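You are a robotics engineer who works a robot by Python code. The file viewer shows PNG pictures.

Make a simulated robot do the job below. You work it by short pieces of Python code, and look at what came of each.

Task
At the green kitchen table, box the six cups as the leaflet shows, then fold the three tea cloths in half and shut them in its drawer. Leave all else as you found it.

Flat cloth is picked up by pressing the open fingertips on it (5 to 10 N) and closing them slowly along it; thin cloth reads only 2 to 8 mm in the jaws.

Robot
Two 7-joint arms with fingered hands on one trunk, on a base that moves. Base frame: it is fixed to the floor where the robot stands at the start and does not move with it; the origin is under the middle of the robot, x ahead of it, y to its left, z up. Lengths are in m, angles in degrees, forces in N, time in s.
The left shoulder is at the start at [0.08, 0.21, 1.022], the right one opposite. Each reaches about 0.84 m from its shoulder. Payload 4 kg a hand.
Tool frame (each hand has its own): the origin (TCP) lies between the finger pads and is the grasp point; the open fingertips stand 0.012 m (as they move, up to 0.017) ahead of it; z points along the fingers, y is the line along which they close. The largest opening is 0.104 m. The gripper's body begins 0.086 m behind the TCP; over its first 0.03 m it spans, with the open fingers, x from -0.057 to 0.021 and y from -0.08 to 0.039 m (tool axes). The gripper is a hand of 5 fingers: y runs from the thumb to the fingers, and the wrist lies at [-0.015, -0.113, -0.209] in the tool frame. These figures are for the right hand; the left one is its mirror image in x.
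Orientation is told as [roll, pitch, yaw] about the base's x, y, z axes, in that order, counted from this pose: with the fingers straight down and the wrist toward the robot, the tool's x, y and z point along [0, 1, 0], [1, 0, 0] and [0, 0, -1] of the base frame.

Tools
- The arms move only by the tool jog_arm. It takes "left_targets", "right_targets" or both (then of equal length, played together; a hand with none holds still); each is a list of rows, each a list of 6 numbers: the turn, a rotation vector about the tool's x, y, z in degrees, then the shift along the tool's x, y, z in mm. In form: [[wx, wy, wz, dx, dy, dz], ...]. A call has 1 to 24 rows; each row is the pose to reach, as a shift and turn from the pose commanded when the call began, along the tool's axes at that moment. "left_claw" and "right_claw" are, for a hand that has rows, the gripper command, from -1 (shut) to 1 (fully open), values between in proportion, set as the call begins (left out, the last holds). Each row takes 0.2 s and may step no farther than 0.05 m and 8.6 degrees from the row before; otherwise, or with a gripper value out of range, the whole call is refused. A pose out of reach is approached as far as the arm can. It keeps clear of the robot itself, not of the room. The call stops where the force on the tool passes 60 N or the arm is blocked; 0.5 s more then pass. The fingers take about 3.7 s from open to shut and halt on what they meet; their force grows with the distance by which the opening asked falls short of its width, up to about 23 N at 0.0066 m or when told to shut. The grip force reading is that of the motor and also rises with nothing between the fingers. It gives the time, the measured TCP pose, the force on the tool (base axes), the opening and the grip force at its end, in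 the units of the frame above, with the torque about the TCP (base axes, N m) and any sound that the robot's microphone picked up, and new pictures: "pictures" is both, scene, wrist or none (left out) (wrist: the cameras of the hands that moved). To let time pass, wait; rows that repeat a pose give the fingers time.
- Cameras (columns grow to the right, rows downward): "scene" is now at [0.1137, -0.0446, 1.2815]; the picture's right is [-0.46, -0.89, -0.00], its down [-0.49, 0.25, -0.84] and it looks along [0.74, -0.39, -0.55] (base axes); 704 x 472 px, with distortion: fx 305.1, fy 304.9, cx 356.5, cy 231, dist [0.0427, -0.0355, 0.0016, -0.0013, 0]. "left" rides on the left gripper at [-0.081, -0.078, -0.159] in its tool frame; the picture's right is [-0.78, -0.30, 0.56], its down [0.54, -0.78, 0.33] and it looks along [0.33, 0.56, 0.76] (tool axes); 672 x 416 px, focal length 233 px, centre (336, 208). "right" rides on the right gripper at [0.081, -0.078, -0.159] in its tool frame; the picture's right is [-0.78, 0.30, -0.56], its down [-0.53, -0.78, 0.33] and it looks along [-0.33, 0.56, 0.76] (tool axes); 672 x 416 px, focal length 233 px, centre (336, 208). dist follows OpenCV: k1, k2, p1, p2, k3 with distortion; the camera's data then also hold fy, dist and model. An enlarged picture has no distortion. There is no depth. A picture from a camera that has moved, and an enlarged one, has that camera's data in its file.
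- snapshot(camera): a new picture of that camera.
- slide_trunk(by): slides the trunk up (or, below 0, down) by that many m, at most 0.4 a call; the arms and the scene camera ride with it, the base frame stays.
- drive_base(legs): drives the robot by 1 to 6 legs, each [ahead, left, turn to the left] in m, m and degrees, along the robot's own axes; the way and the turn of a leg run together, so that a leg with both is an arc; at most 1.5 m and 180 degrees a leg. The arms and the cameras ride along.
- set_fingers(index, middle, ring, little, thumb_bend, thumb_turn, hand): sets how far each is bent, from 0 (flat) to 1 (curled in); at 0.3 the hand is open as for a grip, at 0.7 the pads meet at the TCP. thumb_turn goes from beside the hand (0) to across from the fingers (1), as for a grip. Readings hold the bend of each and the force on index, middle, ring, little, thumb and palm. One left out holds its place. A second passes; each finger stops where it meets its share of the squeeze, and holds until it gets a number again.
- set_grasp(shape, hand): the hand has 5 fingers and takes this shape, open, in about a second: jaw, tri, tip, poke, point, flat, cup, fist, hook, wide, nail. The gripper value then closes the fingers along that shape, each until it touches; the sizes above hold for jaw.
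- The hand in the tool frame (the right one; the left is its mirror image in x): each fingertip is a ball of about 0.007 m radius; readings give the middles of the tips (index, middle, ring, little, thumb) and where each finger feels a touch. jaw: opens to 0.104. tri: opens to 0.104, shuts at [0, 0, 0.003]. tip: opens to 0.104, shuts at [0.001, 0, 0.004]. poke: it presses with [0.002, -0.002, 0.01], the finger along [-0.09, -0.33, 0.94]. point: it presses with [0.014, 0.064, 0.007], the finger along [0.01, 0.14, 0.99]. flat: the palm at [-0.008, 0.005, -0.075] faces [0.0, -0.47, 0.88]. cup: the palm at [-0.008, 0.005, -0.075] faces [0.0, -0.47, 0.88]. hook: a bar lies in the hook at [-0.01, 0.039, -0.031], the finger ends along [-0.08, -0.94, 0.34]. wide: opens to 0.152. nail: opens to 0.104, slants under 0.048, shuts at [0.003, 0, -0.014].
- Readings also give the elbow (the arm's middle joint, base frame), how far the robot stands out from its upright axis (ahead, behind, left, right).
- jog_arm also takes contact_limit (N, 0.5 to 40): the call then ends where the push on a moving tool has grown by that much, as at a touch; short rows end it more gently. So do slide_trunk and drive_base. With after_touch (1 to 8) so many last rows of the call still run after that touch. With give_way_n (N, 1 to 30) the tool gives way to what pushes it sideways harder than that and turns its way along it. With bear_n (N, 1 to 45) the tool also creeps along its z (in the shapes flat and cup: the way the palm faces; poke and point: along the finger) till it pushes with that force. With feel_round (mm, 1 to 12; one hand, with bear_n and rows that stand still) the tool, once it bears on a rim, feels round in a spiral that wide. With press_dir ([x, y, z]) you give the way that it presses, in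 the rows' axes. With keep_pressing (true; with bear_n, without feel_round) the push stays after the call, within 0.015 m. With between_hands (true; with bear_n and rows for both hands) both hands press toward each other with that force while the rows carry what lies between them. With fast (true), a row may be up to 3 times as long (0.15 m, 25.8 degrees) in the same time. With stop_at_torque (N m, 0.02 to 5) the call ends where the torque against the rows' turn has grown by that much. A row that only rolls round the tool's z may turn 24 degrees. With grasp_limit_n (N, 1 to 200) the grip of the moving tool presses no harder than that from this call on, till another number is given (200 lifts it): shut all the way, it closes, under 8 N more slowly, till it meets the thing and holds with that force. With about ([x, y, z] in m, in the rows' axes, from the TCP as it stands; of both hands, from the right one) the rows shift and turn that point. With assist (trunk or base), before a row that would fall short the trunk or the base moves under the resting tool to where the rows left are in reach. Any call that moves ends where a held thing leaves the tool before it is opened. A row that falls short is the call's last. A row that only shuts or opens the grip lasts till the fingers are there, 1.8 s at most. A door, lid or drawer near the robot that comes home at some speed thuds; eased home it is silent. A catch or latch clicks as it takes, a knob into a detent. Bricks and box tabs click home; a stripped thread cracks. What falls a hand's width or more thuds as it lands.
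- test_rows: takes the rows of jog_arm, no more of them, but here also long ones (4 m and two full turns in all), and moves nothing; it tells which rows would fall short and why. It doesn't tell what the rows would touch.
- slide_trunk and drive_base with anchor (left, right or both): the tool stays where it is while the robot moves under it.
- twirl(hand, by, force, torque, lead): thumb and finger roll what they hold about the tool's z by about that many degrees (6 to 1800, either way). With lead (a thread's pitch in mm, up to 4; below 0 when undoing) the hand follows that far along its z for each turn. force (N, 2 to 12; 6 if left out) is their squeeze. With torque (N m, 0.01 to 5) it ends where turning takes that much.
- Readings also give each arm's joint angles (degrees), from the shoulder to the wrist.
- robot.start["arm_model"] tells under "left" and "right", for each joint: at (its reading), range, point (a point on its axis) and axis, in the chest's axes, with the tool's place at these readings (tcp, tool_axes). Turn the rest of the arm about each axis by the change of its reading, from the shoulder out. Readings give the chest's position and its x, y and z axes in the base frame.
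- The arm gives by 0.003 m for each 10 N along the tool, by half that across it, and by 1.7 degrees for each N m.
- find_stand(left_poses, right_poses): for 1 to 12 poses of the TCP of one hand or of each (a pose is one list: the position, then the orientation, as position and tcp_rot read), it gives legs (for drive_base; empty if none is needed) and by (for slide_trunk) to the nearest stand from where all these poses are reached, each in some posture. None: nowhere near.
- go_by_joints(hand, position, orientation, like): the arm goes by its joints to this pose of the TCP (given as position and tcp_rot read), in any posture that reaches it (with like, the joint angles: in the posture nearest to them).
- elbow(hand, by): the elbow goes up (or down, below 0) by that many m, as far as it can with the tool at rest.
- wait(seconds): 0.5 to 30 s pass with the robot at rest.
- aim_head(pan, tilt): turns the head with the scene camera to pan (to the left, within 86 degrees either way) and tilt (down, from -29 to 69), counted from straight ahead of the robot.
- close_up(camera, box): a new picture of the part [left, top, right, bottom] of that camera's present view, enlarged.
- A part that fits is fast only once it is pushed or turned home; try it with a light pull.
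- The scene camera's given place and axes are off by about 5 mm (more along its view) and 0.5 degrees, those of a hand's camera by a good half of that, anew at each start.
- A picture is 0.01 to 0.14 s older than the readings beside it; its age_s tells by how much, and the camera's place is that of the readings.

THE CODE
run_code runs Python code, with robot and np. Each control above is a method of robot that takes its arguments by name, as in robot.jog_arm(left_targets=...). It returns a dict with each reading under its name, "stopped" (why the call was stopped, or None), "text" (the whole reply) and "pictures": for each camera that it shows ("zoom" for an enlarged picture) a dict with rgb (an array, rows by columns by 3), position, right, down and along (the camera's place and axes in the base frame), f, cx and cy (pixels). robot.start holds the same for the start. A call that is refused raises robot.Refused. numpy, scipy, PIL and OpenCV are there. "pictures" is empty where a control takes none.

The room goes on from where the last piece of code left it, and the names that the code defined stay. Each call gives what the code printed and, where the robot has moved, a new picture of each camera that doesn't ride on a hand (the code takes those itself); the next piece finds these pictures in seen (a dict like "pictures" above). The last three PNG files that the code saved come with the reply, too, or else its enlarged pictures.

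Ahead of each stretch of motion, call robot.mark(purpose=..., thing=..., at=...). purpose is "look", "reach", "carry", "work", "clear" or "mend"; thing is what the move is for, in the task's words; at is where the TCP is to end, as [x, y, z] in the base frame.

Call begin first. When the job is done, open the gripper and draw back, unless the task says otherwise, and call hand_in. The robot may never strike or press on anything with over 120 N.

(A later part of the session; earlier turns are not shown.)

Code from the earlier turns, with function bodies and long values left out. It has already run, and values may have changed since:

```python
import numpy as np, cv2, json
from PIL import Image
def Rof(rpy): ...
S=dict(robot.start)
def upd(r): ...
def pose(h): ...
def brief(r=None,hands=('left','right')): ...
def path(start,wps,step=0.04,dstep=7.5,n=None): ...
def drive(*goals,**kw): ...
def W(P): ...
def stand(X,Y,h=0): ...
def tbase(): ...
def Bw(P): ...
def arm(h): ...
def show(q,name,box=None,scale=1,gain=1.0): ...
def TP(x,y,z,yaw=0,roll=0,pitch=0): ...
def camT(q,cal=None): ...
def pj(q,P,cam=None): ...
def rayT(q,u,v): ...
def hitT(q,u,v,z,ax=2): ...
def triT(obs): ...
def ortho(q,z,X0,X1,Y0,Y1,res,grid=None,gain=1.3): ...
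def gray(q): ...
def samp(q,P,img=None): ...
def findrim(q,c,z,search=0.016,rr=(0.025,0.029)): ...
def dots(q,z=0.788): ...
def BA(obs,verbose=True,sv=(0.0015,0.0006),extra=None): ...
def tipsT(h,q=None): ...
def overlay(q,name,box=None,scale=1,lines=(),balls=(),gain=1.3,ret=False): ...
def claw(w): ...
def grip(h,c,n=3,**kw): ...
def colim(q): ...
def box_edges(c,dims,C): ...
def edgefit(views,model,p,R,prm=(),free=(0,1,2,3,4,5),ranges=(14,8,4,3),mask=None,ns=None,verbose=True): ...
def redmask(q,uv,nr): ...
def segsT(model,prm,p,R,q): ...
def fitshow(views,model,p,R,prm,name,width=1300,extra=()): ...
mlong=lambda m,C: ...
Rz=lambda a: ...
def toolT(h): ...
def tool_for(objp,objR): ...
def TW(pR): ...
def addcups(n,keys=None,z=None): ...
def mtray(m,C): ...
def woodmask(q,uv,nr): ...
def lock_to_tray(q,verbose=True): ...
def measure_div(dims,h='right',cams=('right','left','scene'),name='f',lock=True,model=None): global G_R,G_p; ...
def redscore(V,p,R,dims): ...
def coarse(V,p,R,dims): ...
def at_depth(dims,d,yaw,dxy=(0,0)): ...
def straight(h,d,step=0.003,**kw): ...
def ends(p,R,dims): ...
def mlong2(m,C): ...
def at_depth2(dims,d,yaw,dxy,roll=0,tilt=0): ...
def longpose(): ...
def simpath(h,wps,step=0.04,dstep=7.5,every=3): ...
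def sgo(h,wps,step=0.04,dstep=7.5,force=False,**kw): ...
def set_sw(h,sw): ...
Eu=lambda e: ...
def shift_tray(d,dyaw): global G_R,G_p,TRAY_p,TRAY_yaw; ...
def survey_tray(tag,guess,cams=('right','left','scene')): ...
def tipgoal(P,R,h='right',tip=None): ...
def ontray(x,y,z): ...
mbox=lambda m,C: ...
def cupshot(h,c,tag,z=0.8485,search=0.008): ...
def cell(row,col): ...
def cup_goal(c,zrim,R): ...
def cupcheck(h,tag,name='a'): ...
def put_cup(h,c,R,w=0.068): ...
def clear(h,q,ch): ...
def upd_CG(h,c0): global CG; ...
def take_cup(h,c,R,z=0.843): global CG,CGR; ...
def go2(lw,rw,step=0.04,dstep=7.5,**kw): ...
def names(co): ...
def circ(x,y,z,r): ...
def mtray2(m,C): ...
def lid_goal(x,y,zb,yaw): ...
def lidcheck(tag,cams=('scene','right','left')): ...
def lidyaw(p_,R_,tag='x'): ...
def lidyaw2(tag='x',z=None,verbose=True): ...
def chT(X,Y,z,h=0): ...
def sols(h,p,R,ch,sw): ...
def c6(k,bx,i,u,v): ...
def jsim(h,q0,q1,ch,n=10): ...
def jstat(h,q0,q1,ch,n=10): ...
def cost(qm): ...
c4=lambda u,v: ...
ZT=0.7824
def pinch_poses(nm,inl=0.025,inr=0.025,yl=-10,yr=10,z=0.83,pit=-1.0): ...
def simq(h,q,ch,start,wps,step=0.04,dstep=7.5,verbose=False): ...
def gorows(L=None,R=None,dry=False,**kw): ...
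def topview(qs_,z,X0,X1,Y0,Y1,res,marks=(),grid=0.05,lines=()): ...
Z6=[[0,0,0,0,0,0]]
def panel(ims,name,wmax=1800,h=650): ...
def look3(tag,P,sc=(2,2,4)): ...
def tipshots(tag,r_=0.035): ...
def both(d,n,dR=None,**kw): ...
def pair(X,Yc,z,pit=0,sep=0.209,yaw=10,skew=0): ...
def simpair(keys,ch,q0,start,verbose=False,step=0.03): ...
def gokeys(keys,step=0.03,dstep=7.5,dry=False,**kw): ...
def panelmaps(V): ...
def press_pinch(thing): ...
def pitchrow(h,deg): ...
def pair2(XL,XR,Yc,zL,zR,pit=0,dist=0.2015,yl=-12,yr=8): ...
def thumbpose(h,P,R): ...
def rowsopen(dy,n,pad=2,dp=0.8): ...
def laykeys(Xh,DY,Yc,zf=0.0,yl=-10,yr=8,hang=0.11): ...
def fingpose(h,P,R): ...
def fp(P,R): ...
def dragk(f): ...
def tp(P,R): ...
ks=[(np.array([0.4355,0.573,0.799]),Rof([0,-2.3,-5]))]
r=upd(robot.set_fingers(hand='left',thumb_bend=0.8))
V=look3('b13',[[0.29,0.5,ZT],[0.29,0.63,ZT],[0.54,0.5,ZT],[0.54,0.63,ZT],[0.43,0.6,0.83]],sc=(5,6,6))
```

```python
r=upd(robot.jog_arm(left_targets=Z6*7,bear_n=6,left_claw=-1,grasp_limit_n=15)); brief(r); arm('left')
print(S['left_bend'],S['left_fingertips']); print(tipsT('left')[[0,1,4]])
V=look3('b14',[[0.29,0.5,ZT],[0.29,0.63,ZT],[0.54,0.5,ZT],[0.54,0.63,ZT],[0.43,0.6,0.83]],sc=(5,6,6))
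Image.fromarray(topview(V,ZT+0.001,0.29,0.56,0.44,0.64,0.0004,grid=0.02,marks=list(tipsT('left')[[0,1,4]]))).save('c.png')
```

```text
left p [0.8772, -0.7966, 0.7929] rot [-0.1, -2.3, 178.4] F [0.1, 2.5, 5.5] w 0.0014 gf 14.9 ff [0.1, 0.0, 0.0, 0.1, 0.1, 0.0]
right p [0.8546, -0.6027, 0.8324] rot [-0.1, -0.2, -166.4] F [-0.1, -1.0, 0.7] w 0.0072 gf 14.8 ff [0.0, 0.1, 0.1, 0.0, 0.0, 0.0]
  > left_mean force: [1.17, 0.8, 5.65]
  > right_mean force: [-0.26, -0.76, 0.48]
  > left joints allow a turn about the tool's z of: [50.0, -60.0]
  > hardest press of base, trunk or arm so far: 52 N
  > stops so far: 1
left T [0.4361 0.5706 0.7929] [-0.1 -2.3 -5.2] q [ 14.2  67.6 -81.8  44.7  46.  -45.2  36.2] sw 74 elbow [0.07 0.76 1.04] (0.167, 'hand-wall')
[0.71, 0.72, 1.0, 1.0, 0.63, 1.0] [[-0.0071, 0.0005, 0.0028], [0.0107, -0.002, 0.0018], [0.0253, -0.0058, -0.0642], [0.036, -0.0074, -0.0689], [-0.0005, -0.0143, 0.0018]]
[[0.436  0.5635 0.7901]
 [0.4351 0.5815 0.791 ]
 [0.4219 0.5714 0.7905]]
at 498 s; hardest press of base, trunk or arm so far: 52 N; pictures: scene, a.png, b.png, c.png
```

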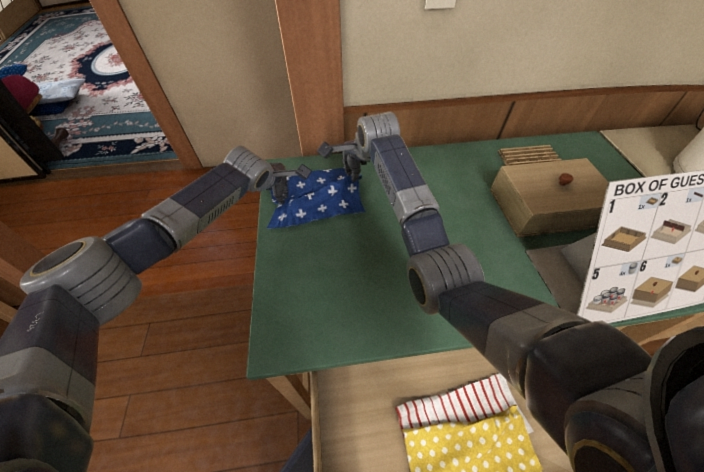

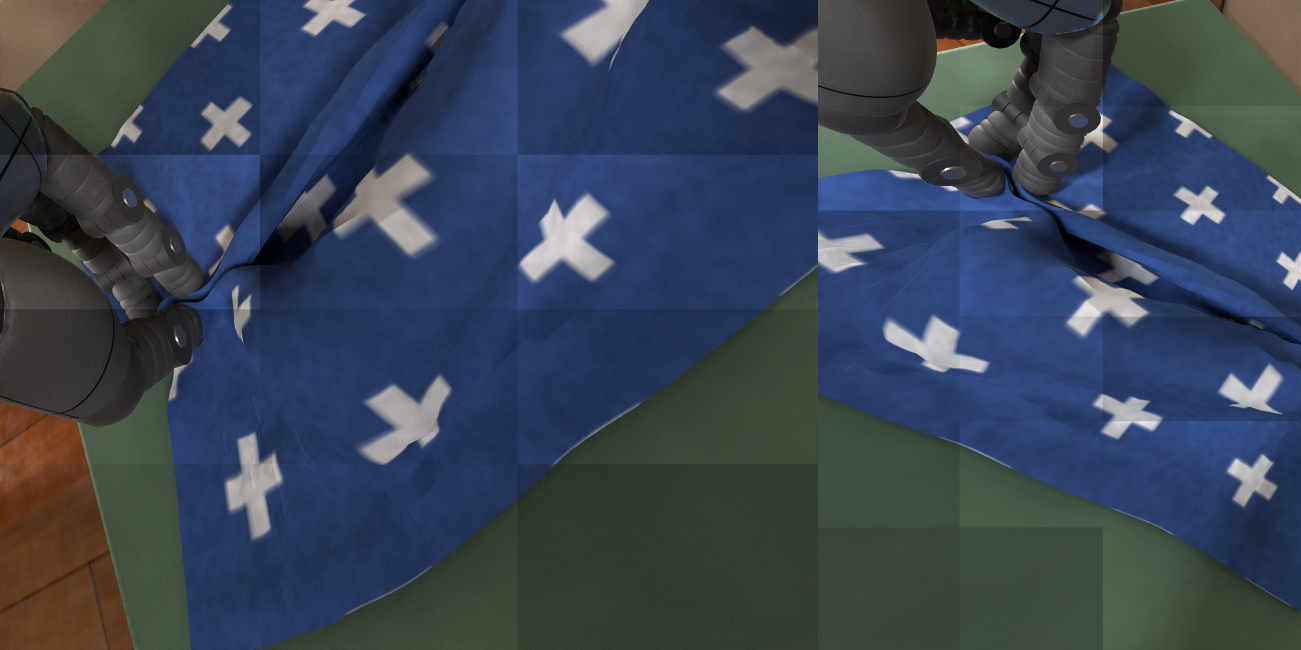

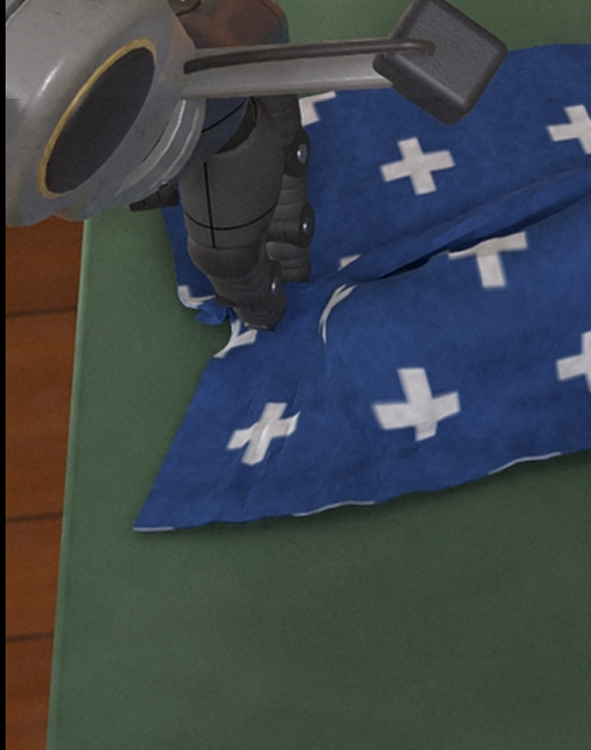

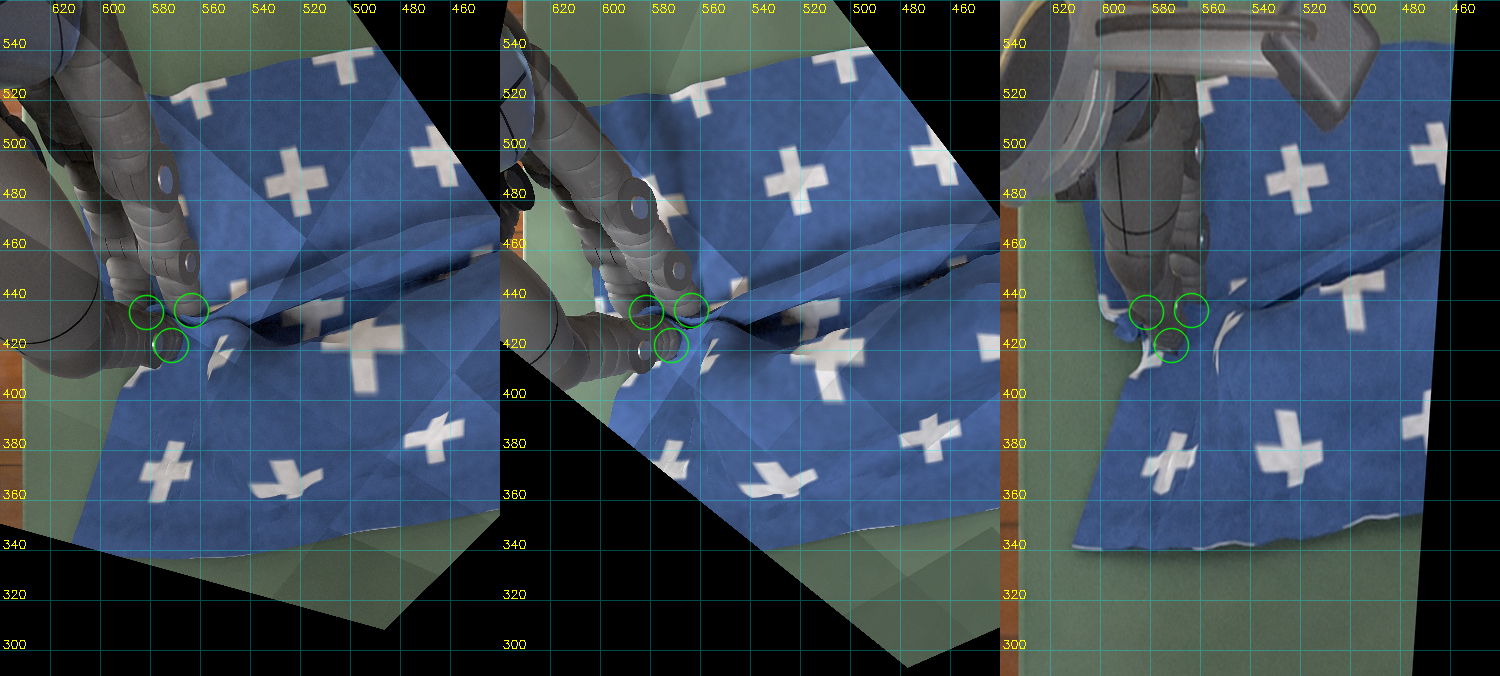

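```python
p0,R0_=toolT('left')
r=gorows([TW((p0+[0,0,dz],R0_)) for dz in(0.004,0.01,0.018,0.028,0.039)],None)
print(S['left_bend'],S['left_fingertips'])
V=look3('b15',[[0.33,0.33,ZT],[0.33,0.65,ZT],[0.56,0.33,ZT],[0.56,0.65,ZT],[0.45,0.33,0.86],[0.45,0.65,0.86]],sc=(3,3,5))
```

```text
every row is in reach
left p [0.8776, -0.7996, 0.8288] rot [0.1, -2.2, 178.6] F [-0.5, -0.1, -0.8] w 0.0 gf 15.3 ff [0.0, 0.0, 0.0, 0.1, 0.0, 0.1]
  > left joints allow a turn about the tool's z of: [60.0, -60.0]
  > hardest press of base, trunk or arm so far: 52 N
  > stops so far: 1
left T [0.4359 0.5736 0.8288] [ 0.1 -2.2 -5. ] q [ 16.   70.3 -80.1  49.1  46.7 -50.3  35.9] sw 73 elbow [0.07 0.77 1.06] (0.167, 'hand-wall')
[0.71, 0.72, 1.0, 1.0, 0.64, 1.0] [[-0.009, -0.0014, 0.0021], [0.0084, -0.0018, 0.0022], [0.0245, -0.005, -0.0661], [0.0371, -0.0056, -0.07], [-0.0014, -0.0145, 0.0029]]
at 500 s; hardest press of base, trunk or arm so far: 52 N; pictures: scene, a.png, b.png
```

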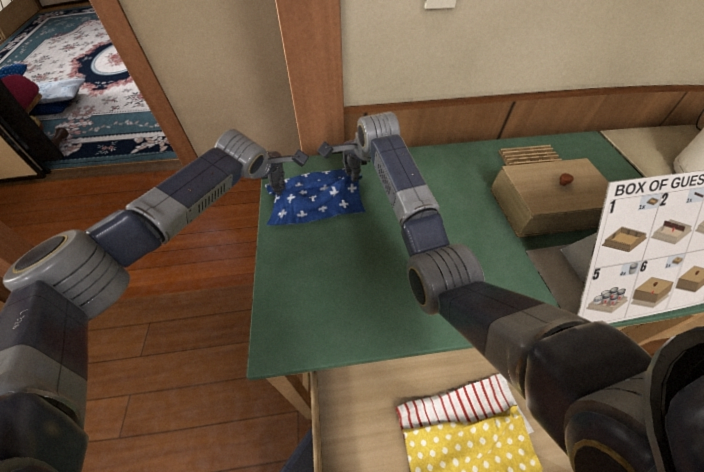

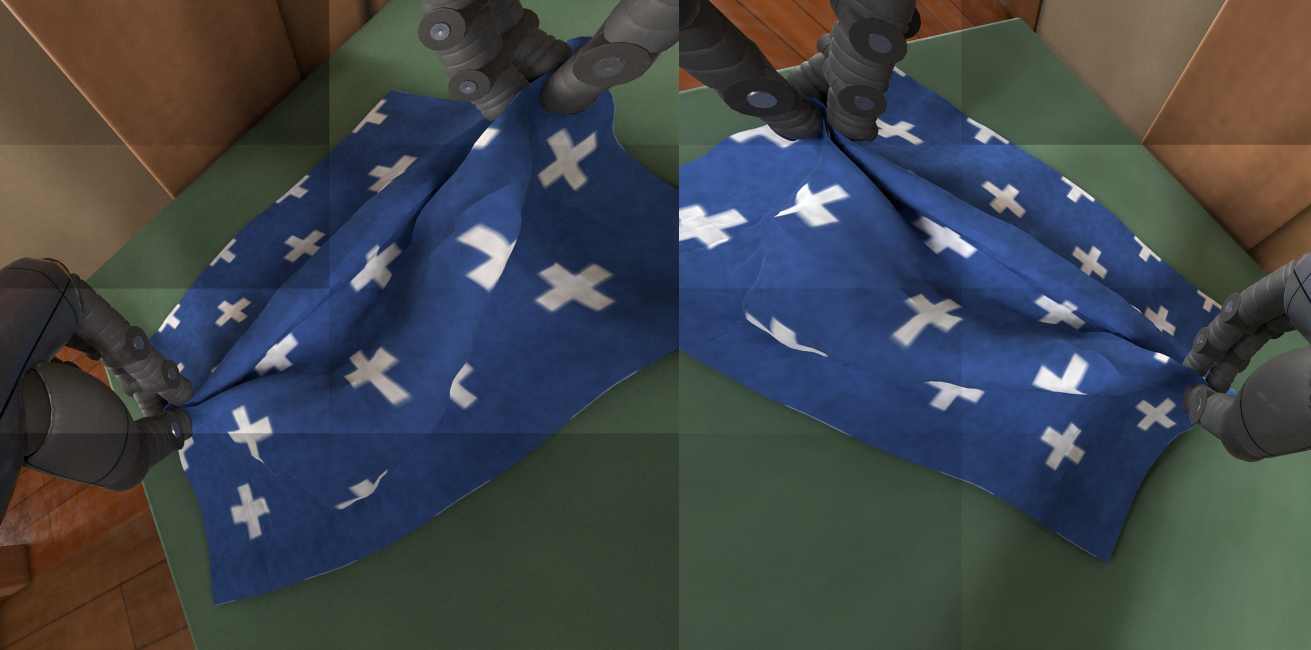

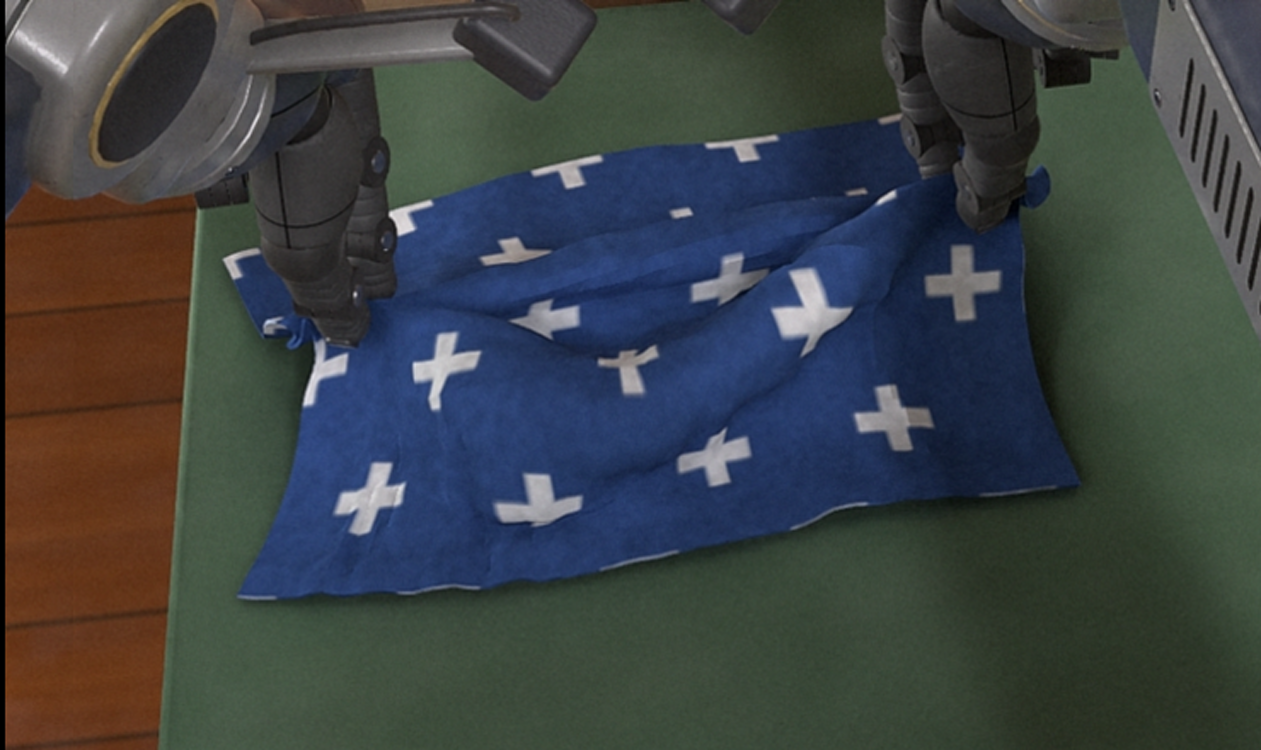

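```python
robot.mark(purpose="carry",thing="blue tea cloth",at=list(W([-0.12,0.2,0.69])))
DYb=0.202; Ycb=0.4755
keys=[pair2(0.439,0.445,Ycb,0.86,0.86,-2,0.2,-7,10),pair2(0.44,0.44,Ycb,0.895,0.895,-4,DYb,-9,10),pair2(0.425,0.425,Ycb,0.925,0.925,-8,DYb,-9,9)]
r=gokeys(keys,step=0.016,dstep=6)
V=look3('b16',[[0.36,0.33,ZT],[0.36,0.65,ZT],[0.5,0.33,ZT],[0.5,0.65,ZT],[0.43,0.33,0.95],[0.43,0.65,0.95]],sc=(3,3,5))
```

```text
left {'clear': (0.162, 'hand-wall'), 'err': 0.0, 'margin': 47, 'j6': 51, 'jump': 5, 'sw': 73, 'n': 7, 'ok': True}
right {'clear': (0.152, 'hand-wall'), 'err': 0.0, 'margin': 42, 'j6': 62, 'jump': 4, 'sw': 2, 'n': 7, 'ok': True}
every row is in reach
left p [0.8894, -0.8017, 0.9246] rot [0.9, -8.1, 174.6] F [0.1, 0.5, -0.1] w 0.0 gf 14.6 ff [0.0, 0.0, 0.1, 0.1, 0.0, 0.0]
right p [0.8765, -0.6002, 0.9249] rot [-1.4, -7.8, -167.4] F [-1.8, -0.5, 0.0] w 0.0072 gf 15.1 ff [0.1, 0.1, 0.1, 0.1, 0.1, 0.0]
  > left joints allow a turn about the tool's z of: [70.0, -90.0]
  > right joints allow a turn about the tool's z of: [90.0, -80.0]
  > hardest press of base, trunk or arm so far: 52 N
  > stops so far: 1
left T [0.4242 0.5765 0.9246] [ 0.9 -8.1 -9. ] q [ 23.7  76.2 -77.9  65.1  46.4 -56.6  36.4] sw 72 elbow [0.06 0.81 1.09] (0.187, 'hand-wall')
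right T [0.4246 0.3746 0.9249] [-1.4 -7.8  9. ] q [ -8.6  52.6  -2.6  64.6  -0.9 -72.2   2. ] sw 2 elbow [0.03 0.29 0.96] (0.186, 'hand-wall')
at 503 s; hardest press of base, trunk or arm so far: 52 N; pictures: scene, a.png, b.png
```

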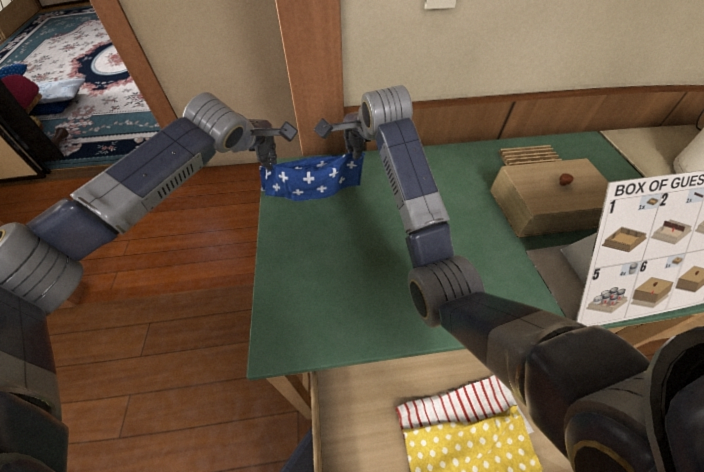

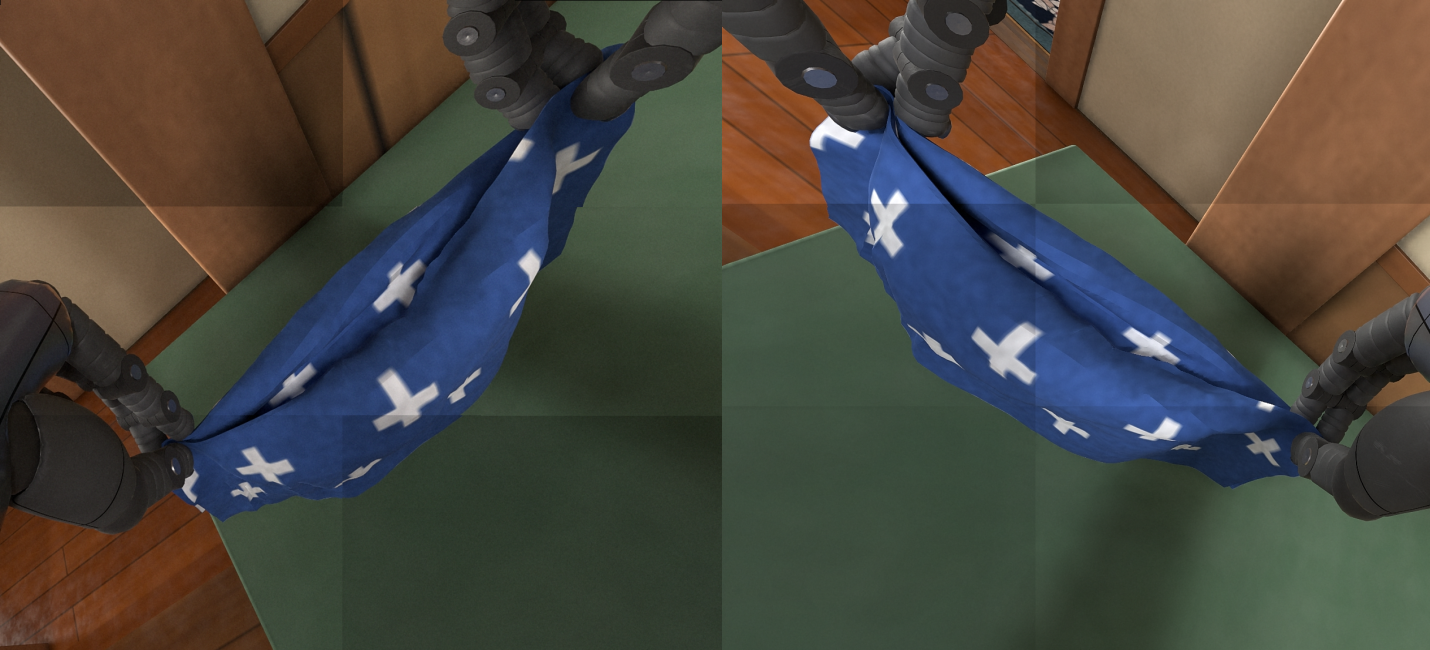

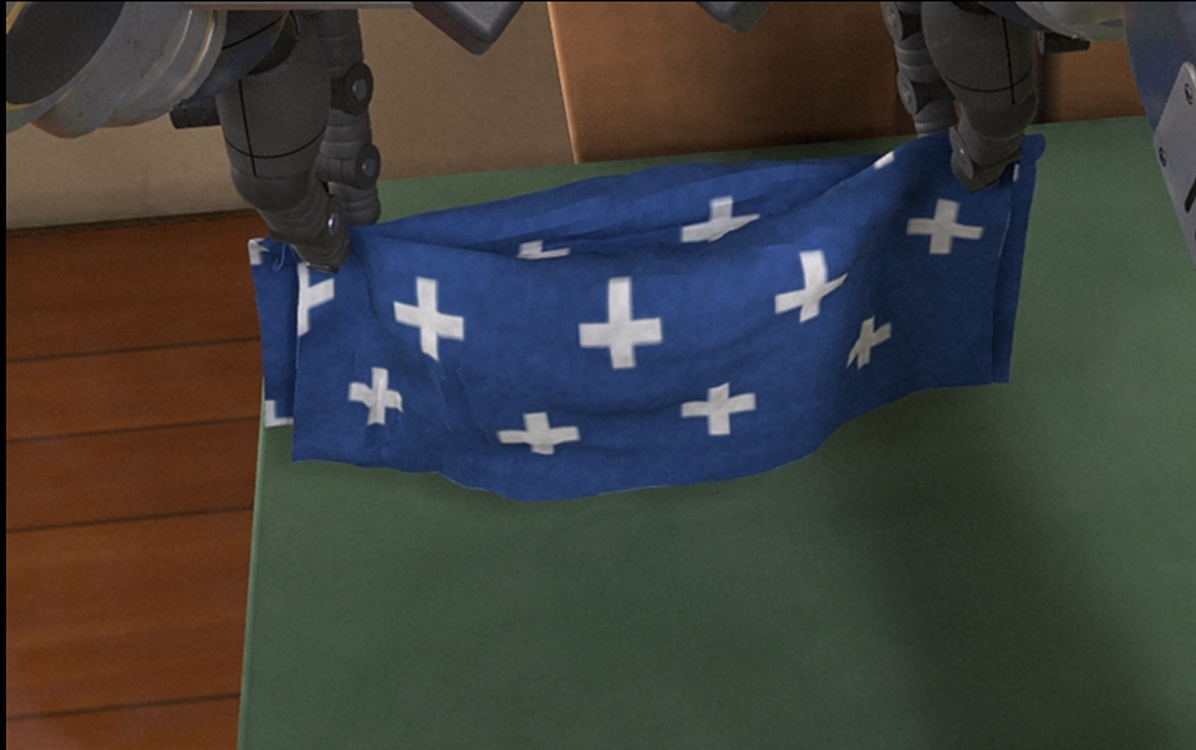

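```python
Ycb=0.338
robot.mark(purpose="carry",thing="blue tea cloth",at=list(W([-0.125,Ycb-0.1,0.69])))
r=drive(stand(-0.65,0.322,0))
if r['stopped'] is None:
    print(tbase()); arm('left'); arm('right')
    K=[pair2(-0.06,-0.06,Ycb,0.915,0.915,-14,DYb,-9,9),pair2(-0.165,-0.165,Ycb,0.875,0.875,-14,DYb,-9,9),pair2(-0.222,-0.222,Ycb,0.80,0.80,-10,DYb,-9,9)]
    r=gokeys(K,step=0.025)
    P=[[-0.29,0.18,0.66],[-0.29,0.52,0.66],[-0.08,0.18,0.66],[-0.08,0.52,0.66],[-0.23,0.18,0.82],[-0.23,0.5,0.82]]
    V=look3('b17',P,sc=(2,2,4))
```

```text
left p [1.2515, -0.6276, 0.9244] rot [1.0, -8.1, 173.6] F [-0.3, -0.3, -0.6] w 0.0 gf 14.7 ff [0.1, 0.1, 0.0, 0.0, 0.0, 0.0]
right p [1.2426, -0.4263, 0.9248] rot [-1.4, -7.7, -168.4] F [-1.7, -0.4, -0.6] w 0.0072 gf 15.0 ff [0.1, 0.1, 0.0, 0.1, 0.0, 0.0]
  > hardest press of base, trunk or arm so far: 52 N
  > stops so far: 1
t 506.0 base [1.9449, -0.482, -176.8] out [0.74, 0.27, 0.42, 0.28] chest [1.9404, -0.4848, 1.1624] trunk [-0.538, 0.302] head [-8.1, 52.0]
(np.float64(-0.6491007300194255), np.float64(0.32292824634622613), -0.36000000000001364)
left T [0.052  0.4252 0.9244] [  1.   -8.1 -10. ] q [ 23.6  76.2 -77.9  64.9  46.5 -56.7  36.3] sw 72 elbow [-0.31  0.67  1.09] (0.398, 'cam-leaf')
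right T [0.0484 0.2237 0.9248] [-1.4 -7.7  8. ] q [ -8.6  52.6  -2.6  64.6  -0.9 -72.3   2. ] sw 2 elbow [-0.35  0.15  0.96] (0.195, 'hand-leaf')
left {'clear': (0.409, 'cam-leaf'), 'err': 0.0, 'margin': 28, 'j6': 58, 'jump': 8, 'sw': 62, 'n': 13, 'ok': True}
right {'clear': (0.206, 'hand-leaf'), 'err': 0.0, 'margin': 30, 'j6': 64, 'jump': 8, 'sw': -1, 'n': 13, 'ok': True}
every row is in reach
left p [1.5261, -0.6244, 0.8005] rot [1.4, -10.0, 174.5] F [-1.3, 0.6, 0.1] w 0.0 gf 14.9 ff [0.0, 0.0, 0.0, 0.0, 0.1, 0.0]
right p [1.5135, -0.423, 0.8] rot [-1.7, -10.1, -167.3] F [-0.6, -1.0, 0.1] w 0.0072 gf 15.0 ff [0.0, 0.0, 0.0, 0.0, 0.0, 0.0]
  > left joints allow a turn about the tool's z of: [70.0, -70.0]
  > right joints allow a turn about the tool's z of: [80.0, -240.0]
  > hardest press of base, trunk or arm so far: 52 N
  > stops so far: 1
left T [-0.2223  0.439   0.8005] [  1.4 -10.   -9.1] q [  63.1   50.6 -118.8  118.7   -0.6  -67.4   67.3] sw 62 elbow [-0.47  0.75  0.98] (0.506, 'hand-leaf')
right T [-0.2222  0.2373  0.8   ] [ -1.7 -10.1   9.1] q [-15.1  -6.7  -8.8 116.4 -13.8 -64.2  14.1] sw -1 elbow [-0.62  0.1   0.87] (0.322, 'hand-leaf')
at 511 s; hardest press of base, trunk or arm so far: 52 N; pictures: scene, a.png, b.png
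```

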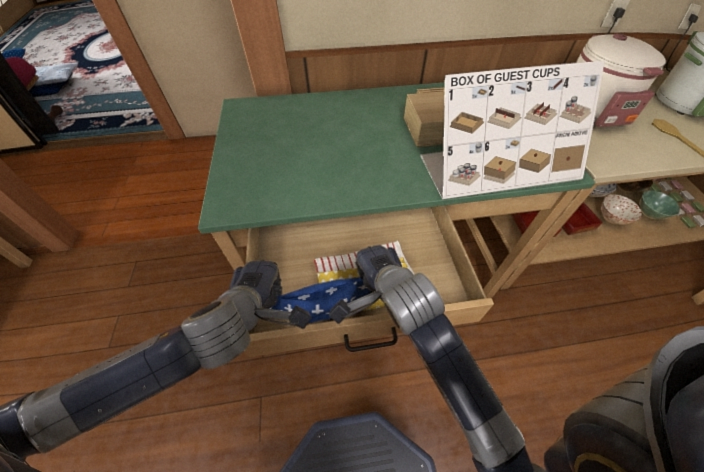

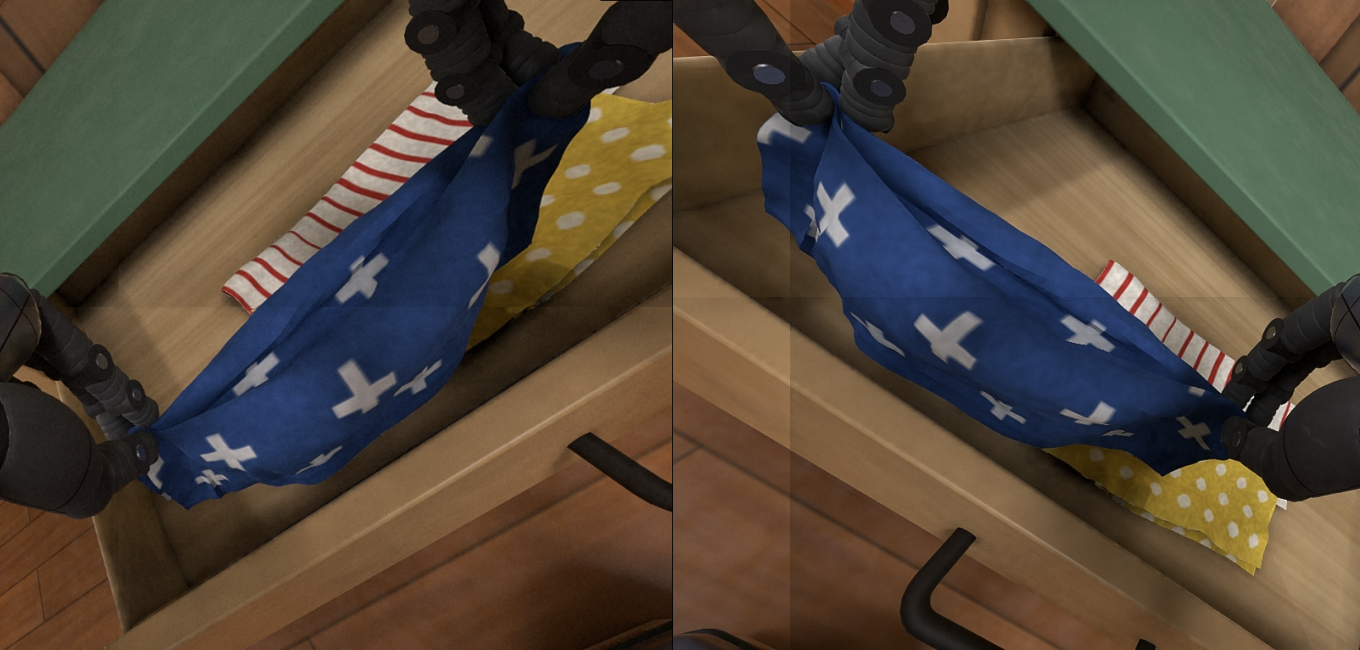

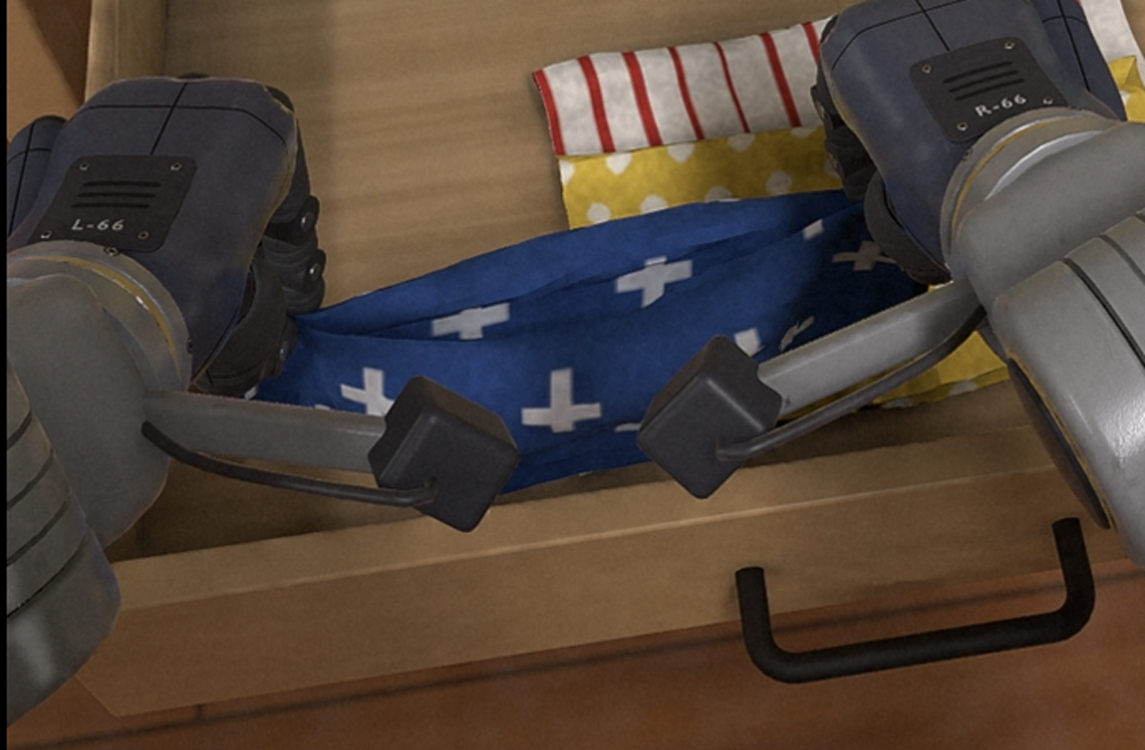

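```python
K=[pair2(-0.222,-0.22,Ycb,0.765,0.779,-8,DYb,-9,9),pair2(-0.175,-0.172,Ycb,0.718,0.733,2,DYb,-9,9),pair2(-0.13,-0.125,Ycb,0.688,0.702,10,DYb,-9,9),pair2(-0.112,-0.108,Ycb,0.68,0.695,13,DYb,-9,9)]
r=gokeys(K,step=0.018,dstep=5)
P=[[-0.27,0.18,0.657],[-0.27,0.51,0.657],[-0.05,0.18,0.657],[-0.05,0.51,0.657],[-0.1,0.18,0.72],[-0.1,0.5,0.72]]
V=look3('b18',P,sc=(2,2,4))
Image.fromarray(topview(V,0.663,-0.28,-0.04,0.18,0.50,0.0005,grid=0.05)).save('c.png')
```

```text
left {'clear': (0.396, 'cam-leaf'), 'err': 0.0, 'margin': 26, 'j6': 51, 'jump': 7, 'sw': 75, 'n': 10, 'ok': True}
right {'clear': (0.209, 'hand-leaf'), 'err': 0.0, 'margin': 34, 'j6': 63, 'jump': 7, 'sw': 2, 'n': 10, 'ok': True}
every row is in reach
left p [1.4159, -0.6309, 0.6797] rot [-2.0, 13.1, 174.3] F [0.9, -0.4, 0.3] w 0.0 gf 15.3 ff [0.1, 0.1, 0.0, 0.0, 0.1, 0.0]
right p [1.4, -0.4297, 0.6948] rot [2.3, 13.0, -167.1] F [0.9, -1.1, 0.0] w 0.007 gf 15.0 ff [0.0, 0.0, 0.1, 0.1, 0.0, 0.1]
  > left joints allow a turn about the tool's z of: [80.0, -100.0]
  > right joints allow a turn about the tool's z of: [90.0, -80.0]
  > hardest press of base, trunk or arm so far: 52 N
  > stops so far: 1
left T [-0.1119  0.4387  0.6797] [-2.  13.1 -9.3] q [ 32.9  56.  -99.1  69.2  43.9 -51.5  44.1] sw 75 elbow [-0.37  0.68  1.  ] (0.398, 'cam-leaf')
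right T [-0.1085  0.2369  0.6948] [ 2.3 13.   9.3] q [-10.4  25.8  -4.   68.4   1.8 -69.9   5.3] sw 2 elbow [-0.46  0.13  0.88] (0.209, 'hand-leaf')
at 514 s; hardest press of base, trunk or arm so far: 52 N; pictures: scene, a.png, b.png, c.png
```

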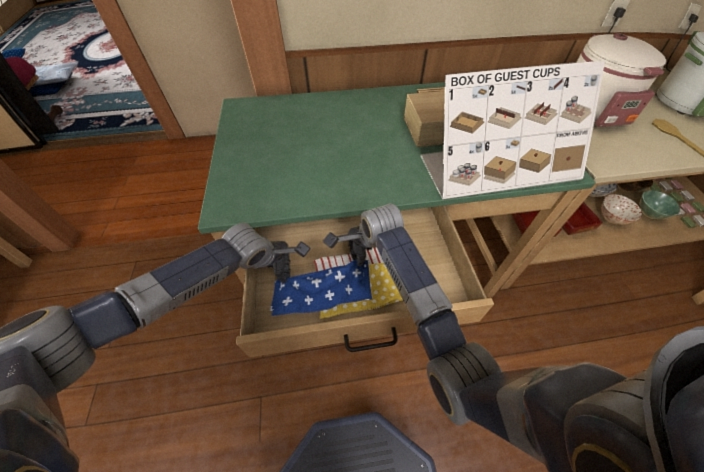

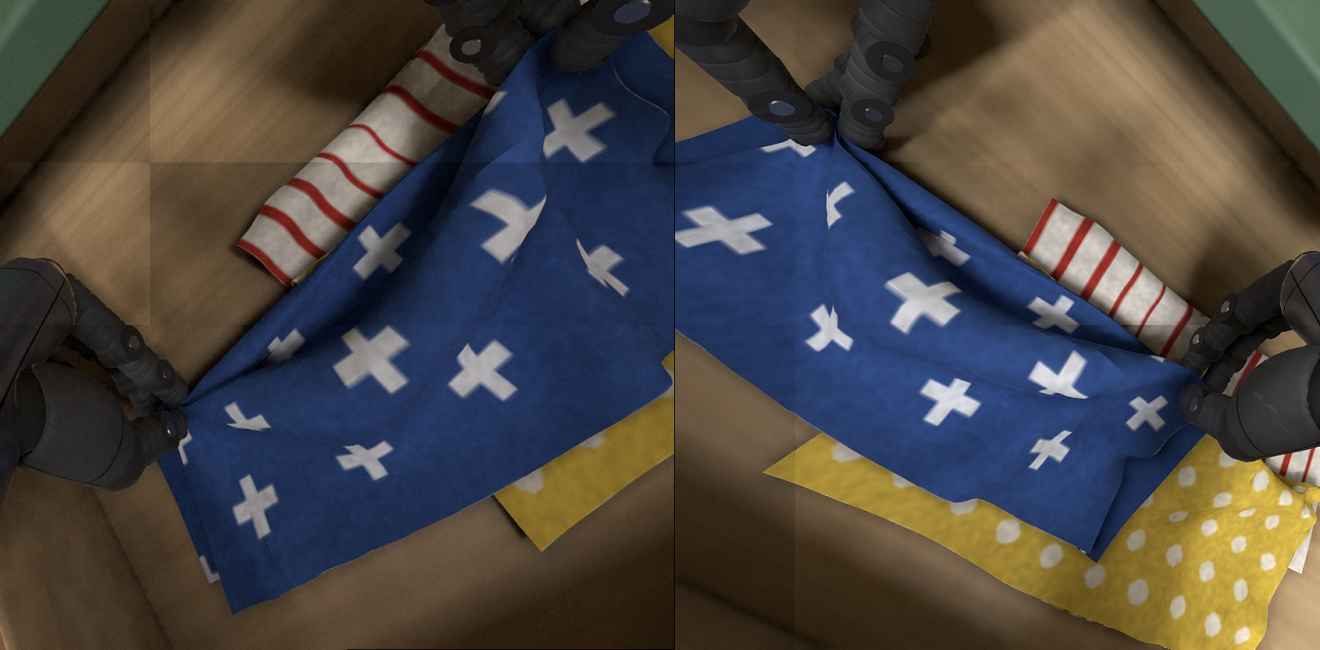

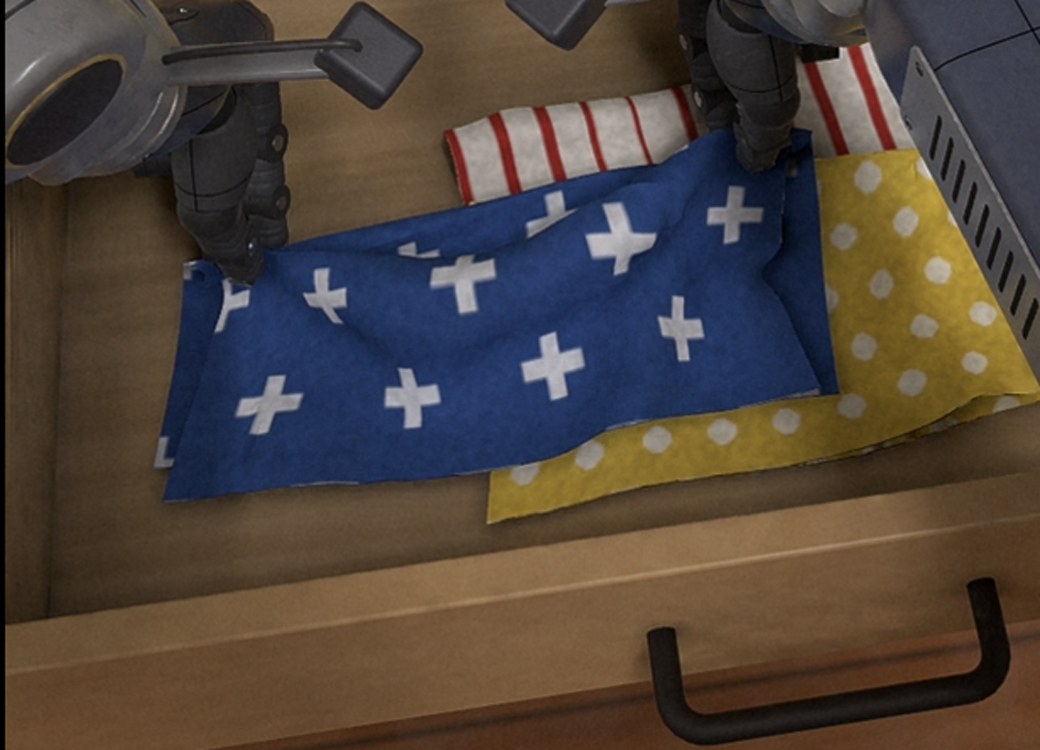

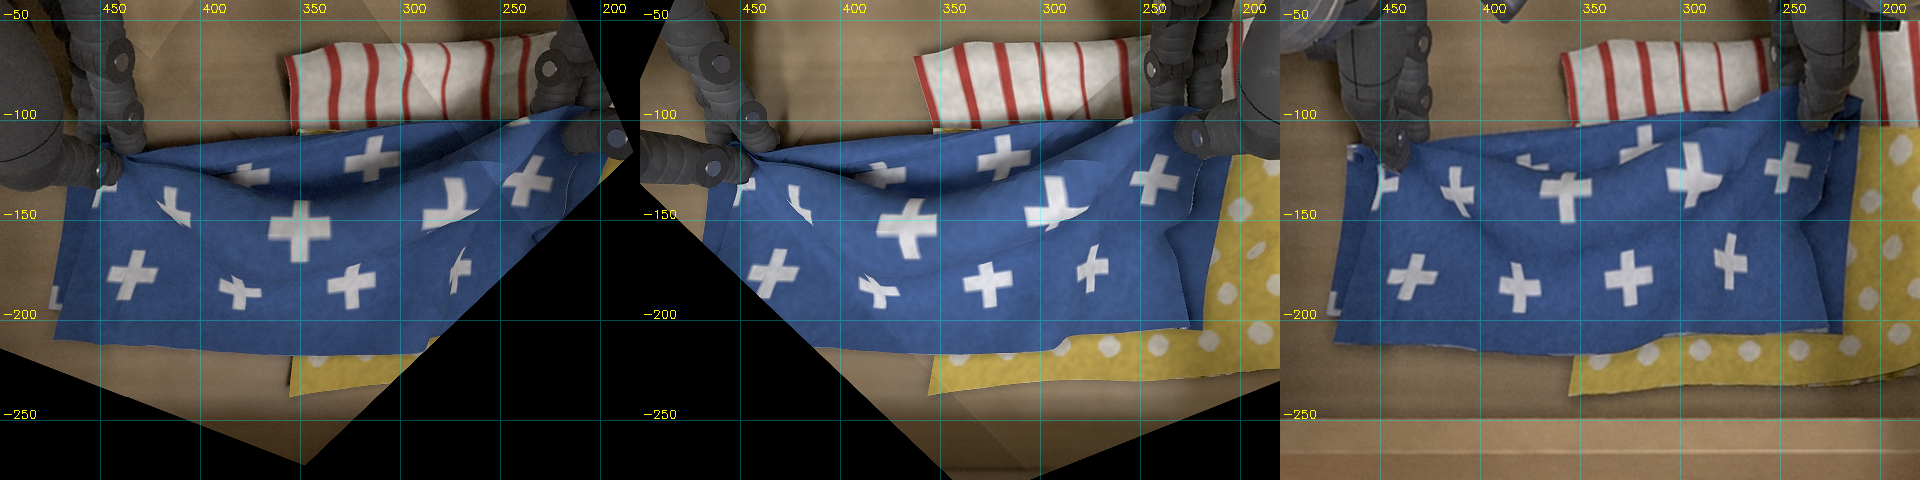

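```python
robot.mark(purpose="clear",thing="blue tea cloth",at=list(W([-0.115,0.237,0.735])))
pL,RL_=toolT('left'); pR,RR_=toolT('right')
n=9
L=[TW((pL+np.array([0.004,0,0.002])*min(1,max(0,(i-2)/5)),RL_)) for i in range(n)]
R_=[TW((pR+np.array([0.002,0,0.008])*min(1,max(0,(i-2)/5)),RR_)) for i in range(n)]
for dz,dx in((0.015,0.003),(0.03,0.0),(0.042,-0.005)):
    L.append(TW((pL+[dx,0,dz],RL_))); R_.append(TW((pR+[dx,0,dz+0.004],RR_)))
r=gorows(L,R_,left_claw=claw(0.05),right_claw=claw(0.05))
V=look3('b19',P,sc=(2,2,4))
Image.fromarray(topview(V,0.663,-0.28,-0.04,0.18,0.50,0.0005,grid=0.05)).save('c.png')
```

```text
every row is in reach
left p [1.4211, -0.6311, 0.721] rot [-1.9, 13.0, 174.4] F [0.9, -0.5, -1.7] w 0.0492 gf 0.0 ff [0.1, 0.1, 0.0, 0.1, 0.0, 0.0]
right p [1.4053, -0.4298, 0.7401] rot [2.3, 12.8, -167.1] F [-1.0, -0.3, 0.3] w 0.0499 gf 0.1 ff [0.0, 0.0, 0.1, 0.1, 0.0, 0.0]
  > left joints allow a turn about the tool's z of: [100.0, -110.0]
  > right joints allow a turn about the tool's z of: [100.0, -100.0]
  > hardest press of base, trunk or arm so far: 52 N
  > stops so far: 1
left T [-0.1171  0.4392  0.721 ] [-1.9 13.  -9.2] q [ 35.4  59.5 -98.2  76.6  45.3 -57.1  45.6] sw 76 elbow [-0.36  0.7   1.01] (0.41, 'cam-leaf')
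right T [-0.1138  0.2373  0.7401] [ 2.3 12.8  9.3] q [-10.5  26.5  -4.1  76.    1.7 -78.1   5.7] sw 2 elbow [-0.46  0.13  0.89] (0.217, 'hand-leaf')
at 517 s; hardest press of base, trunk or arm so far: 52 N; pictures: scene, a.png, b.png, c.png
```

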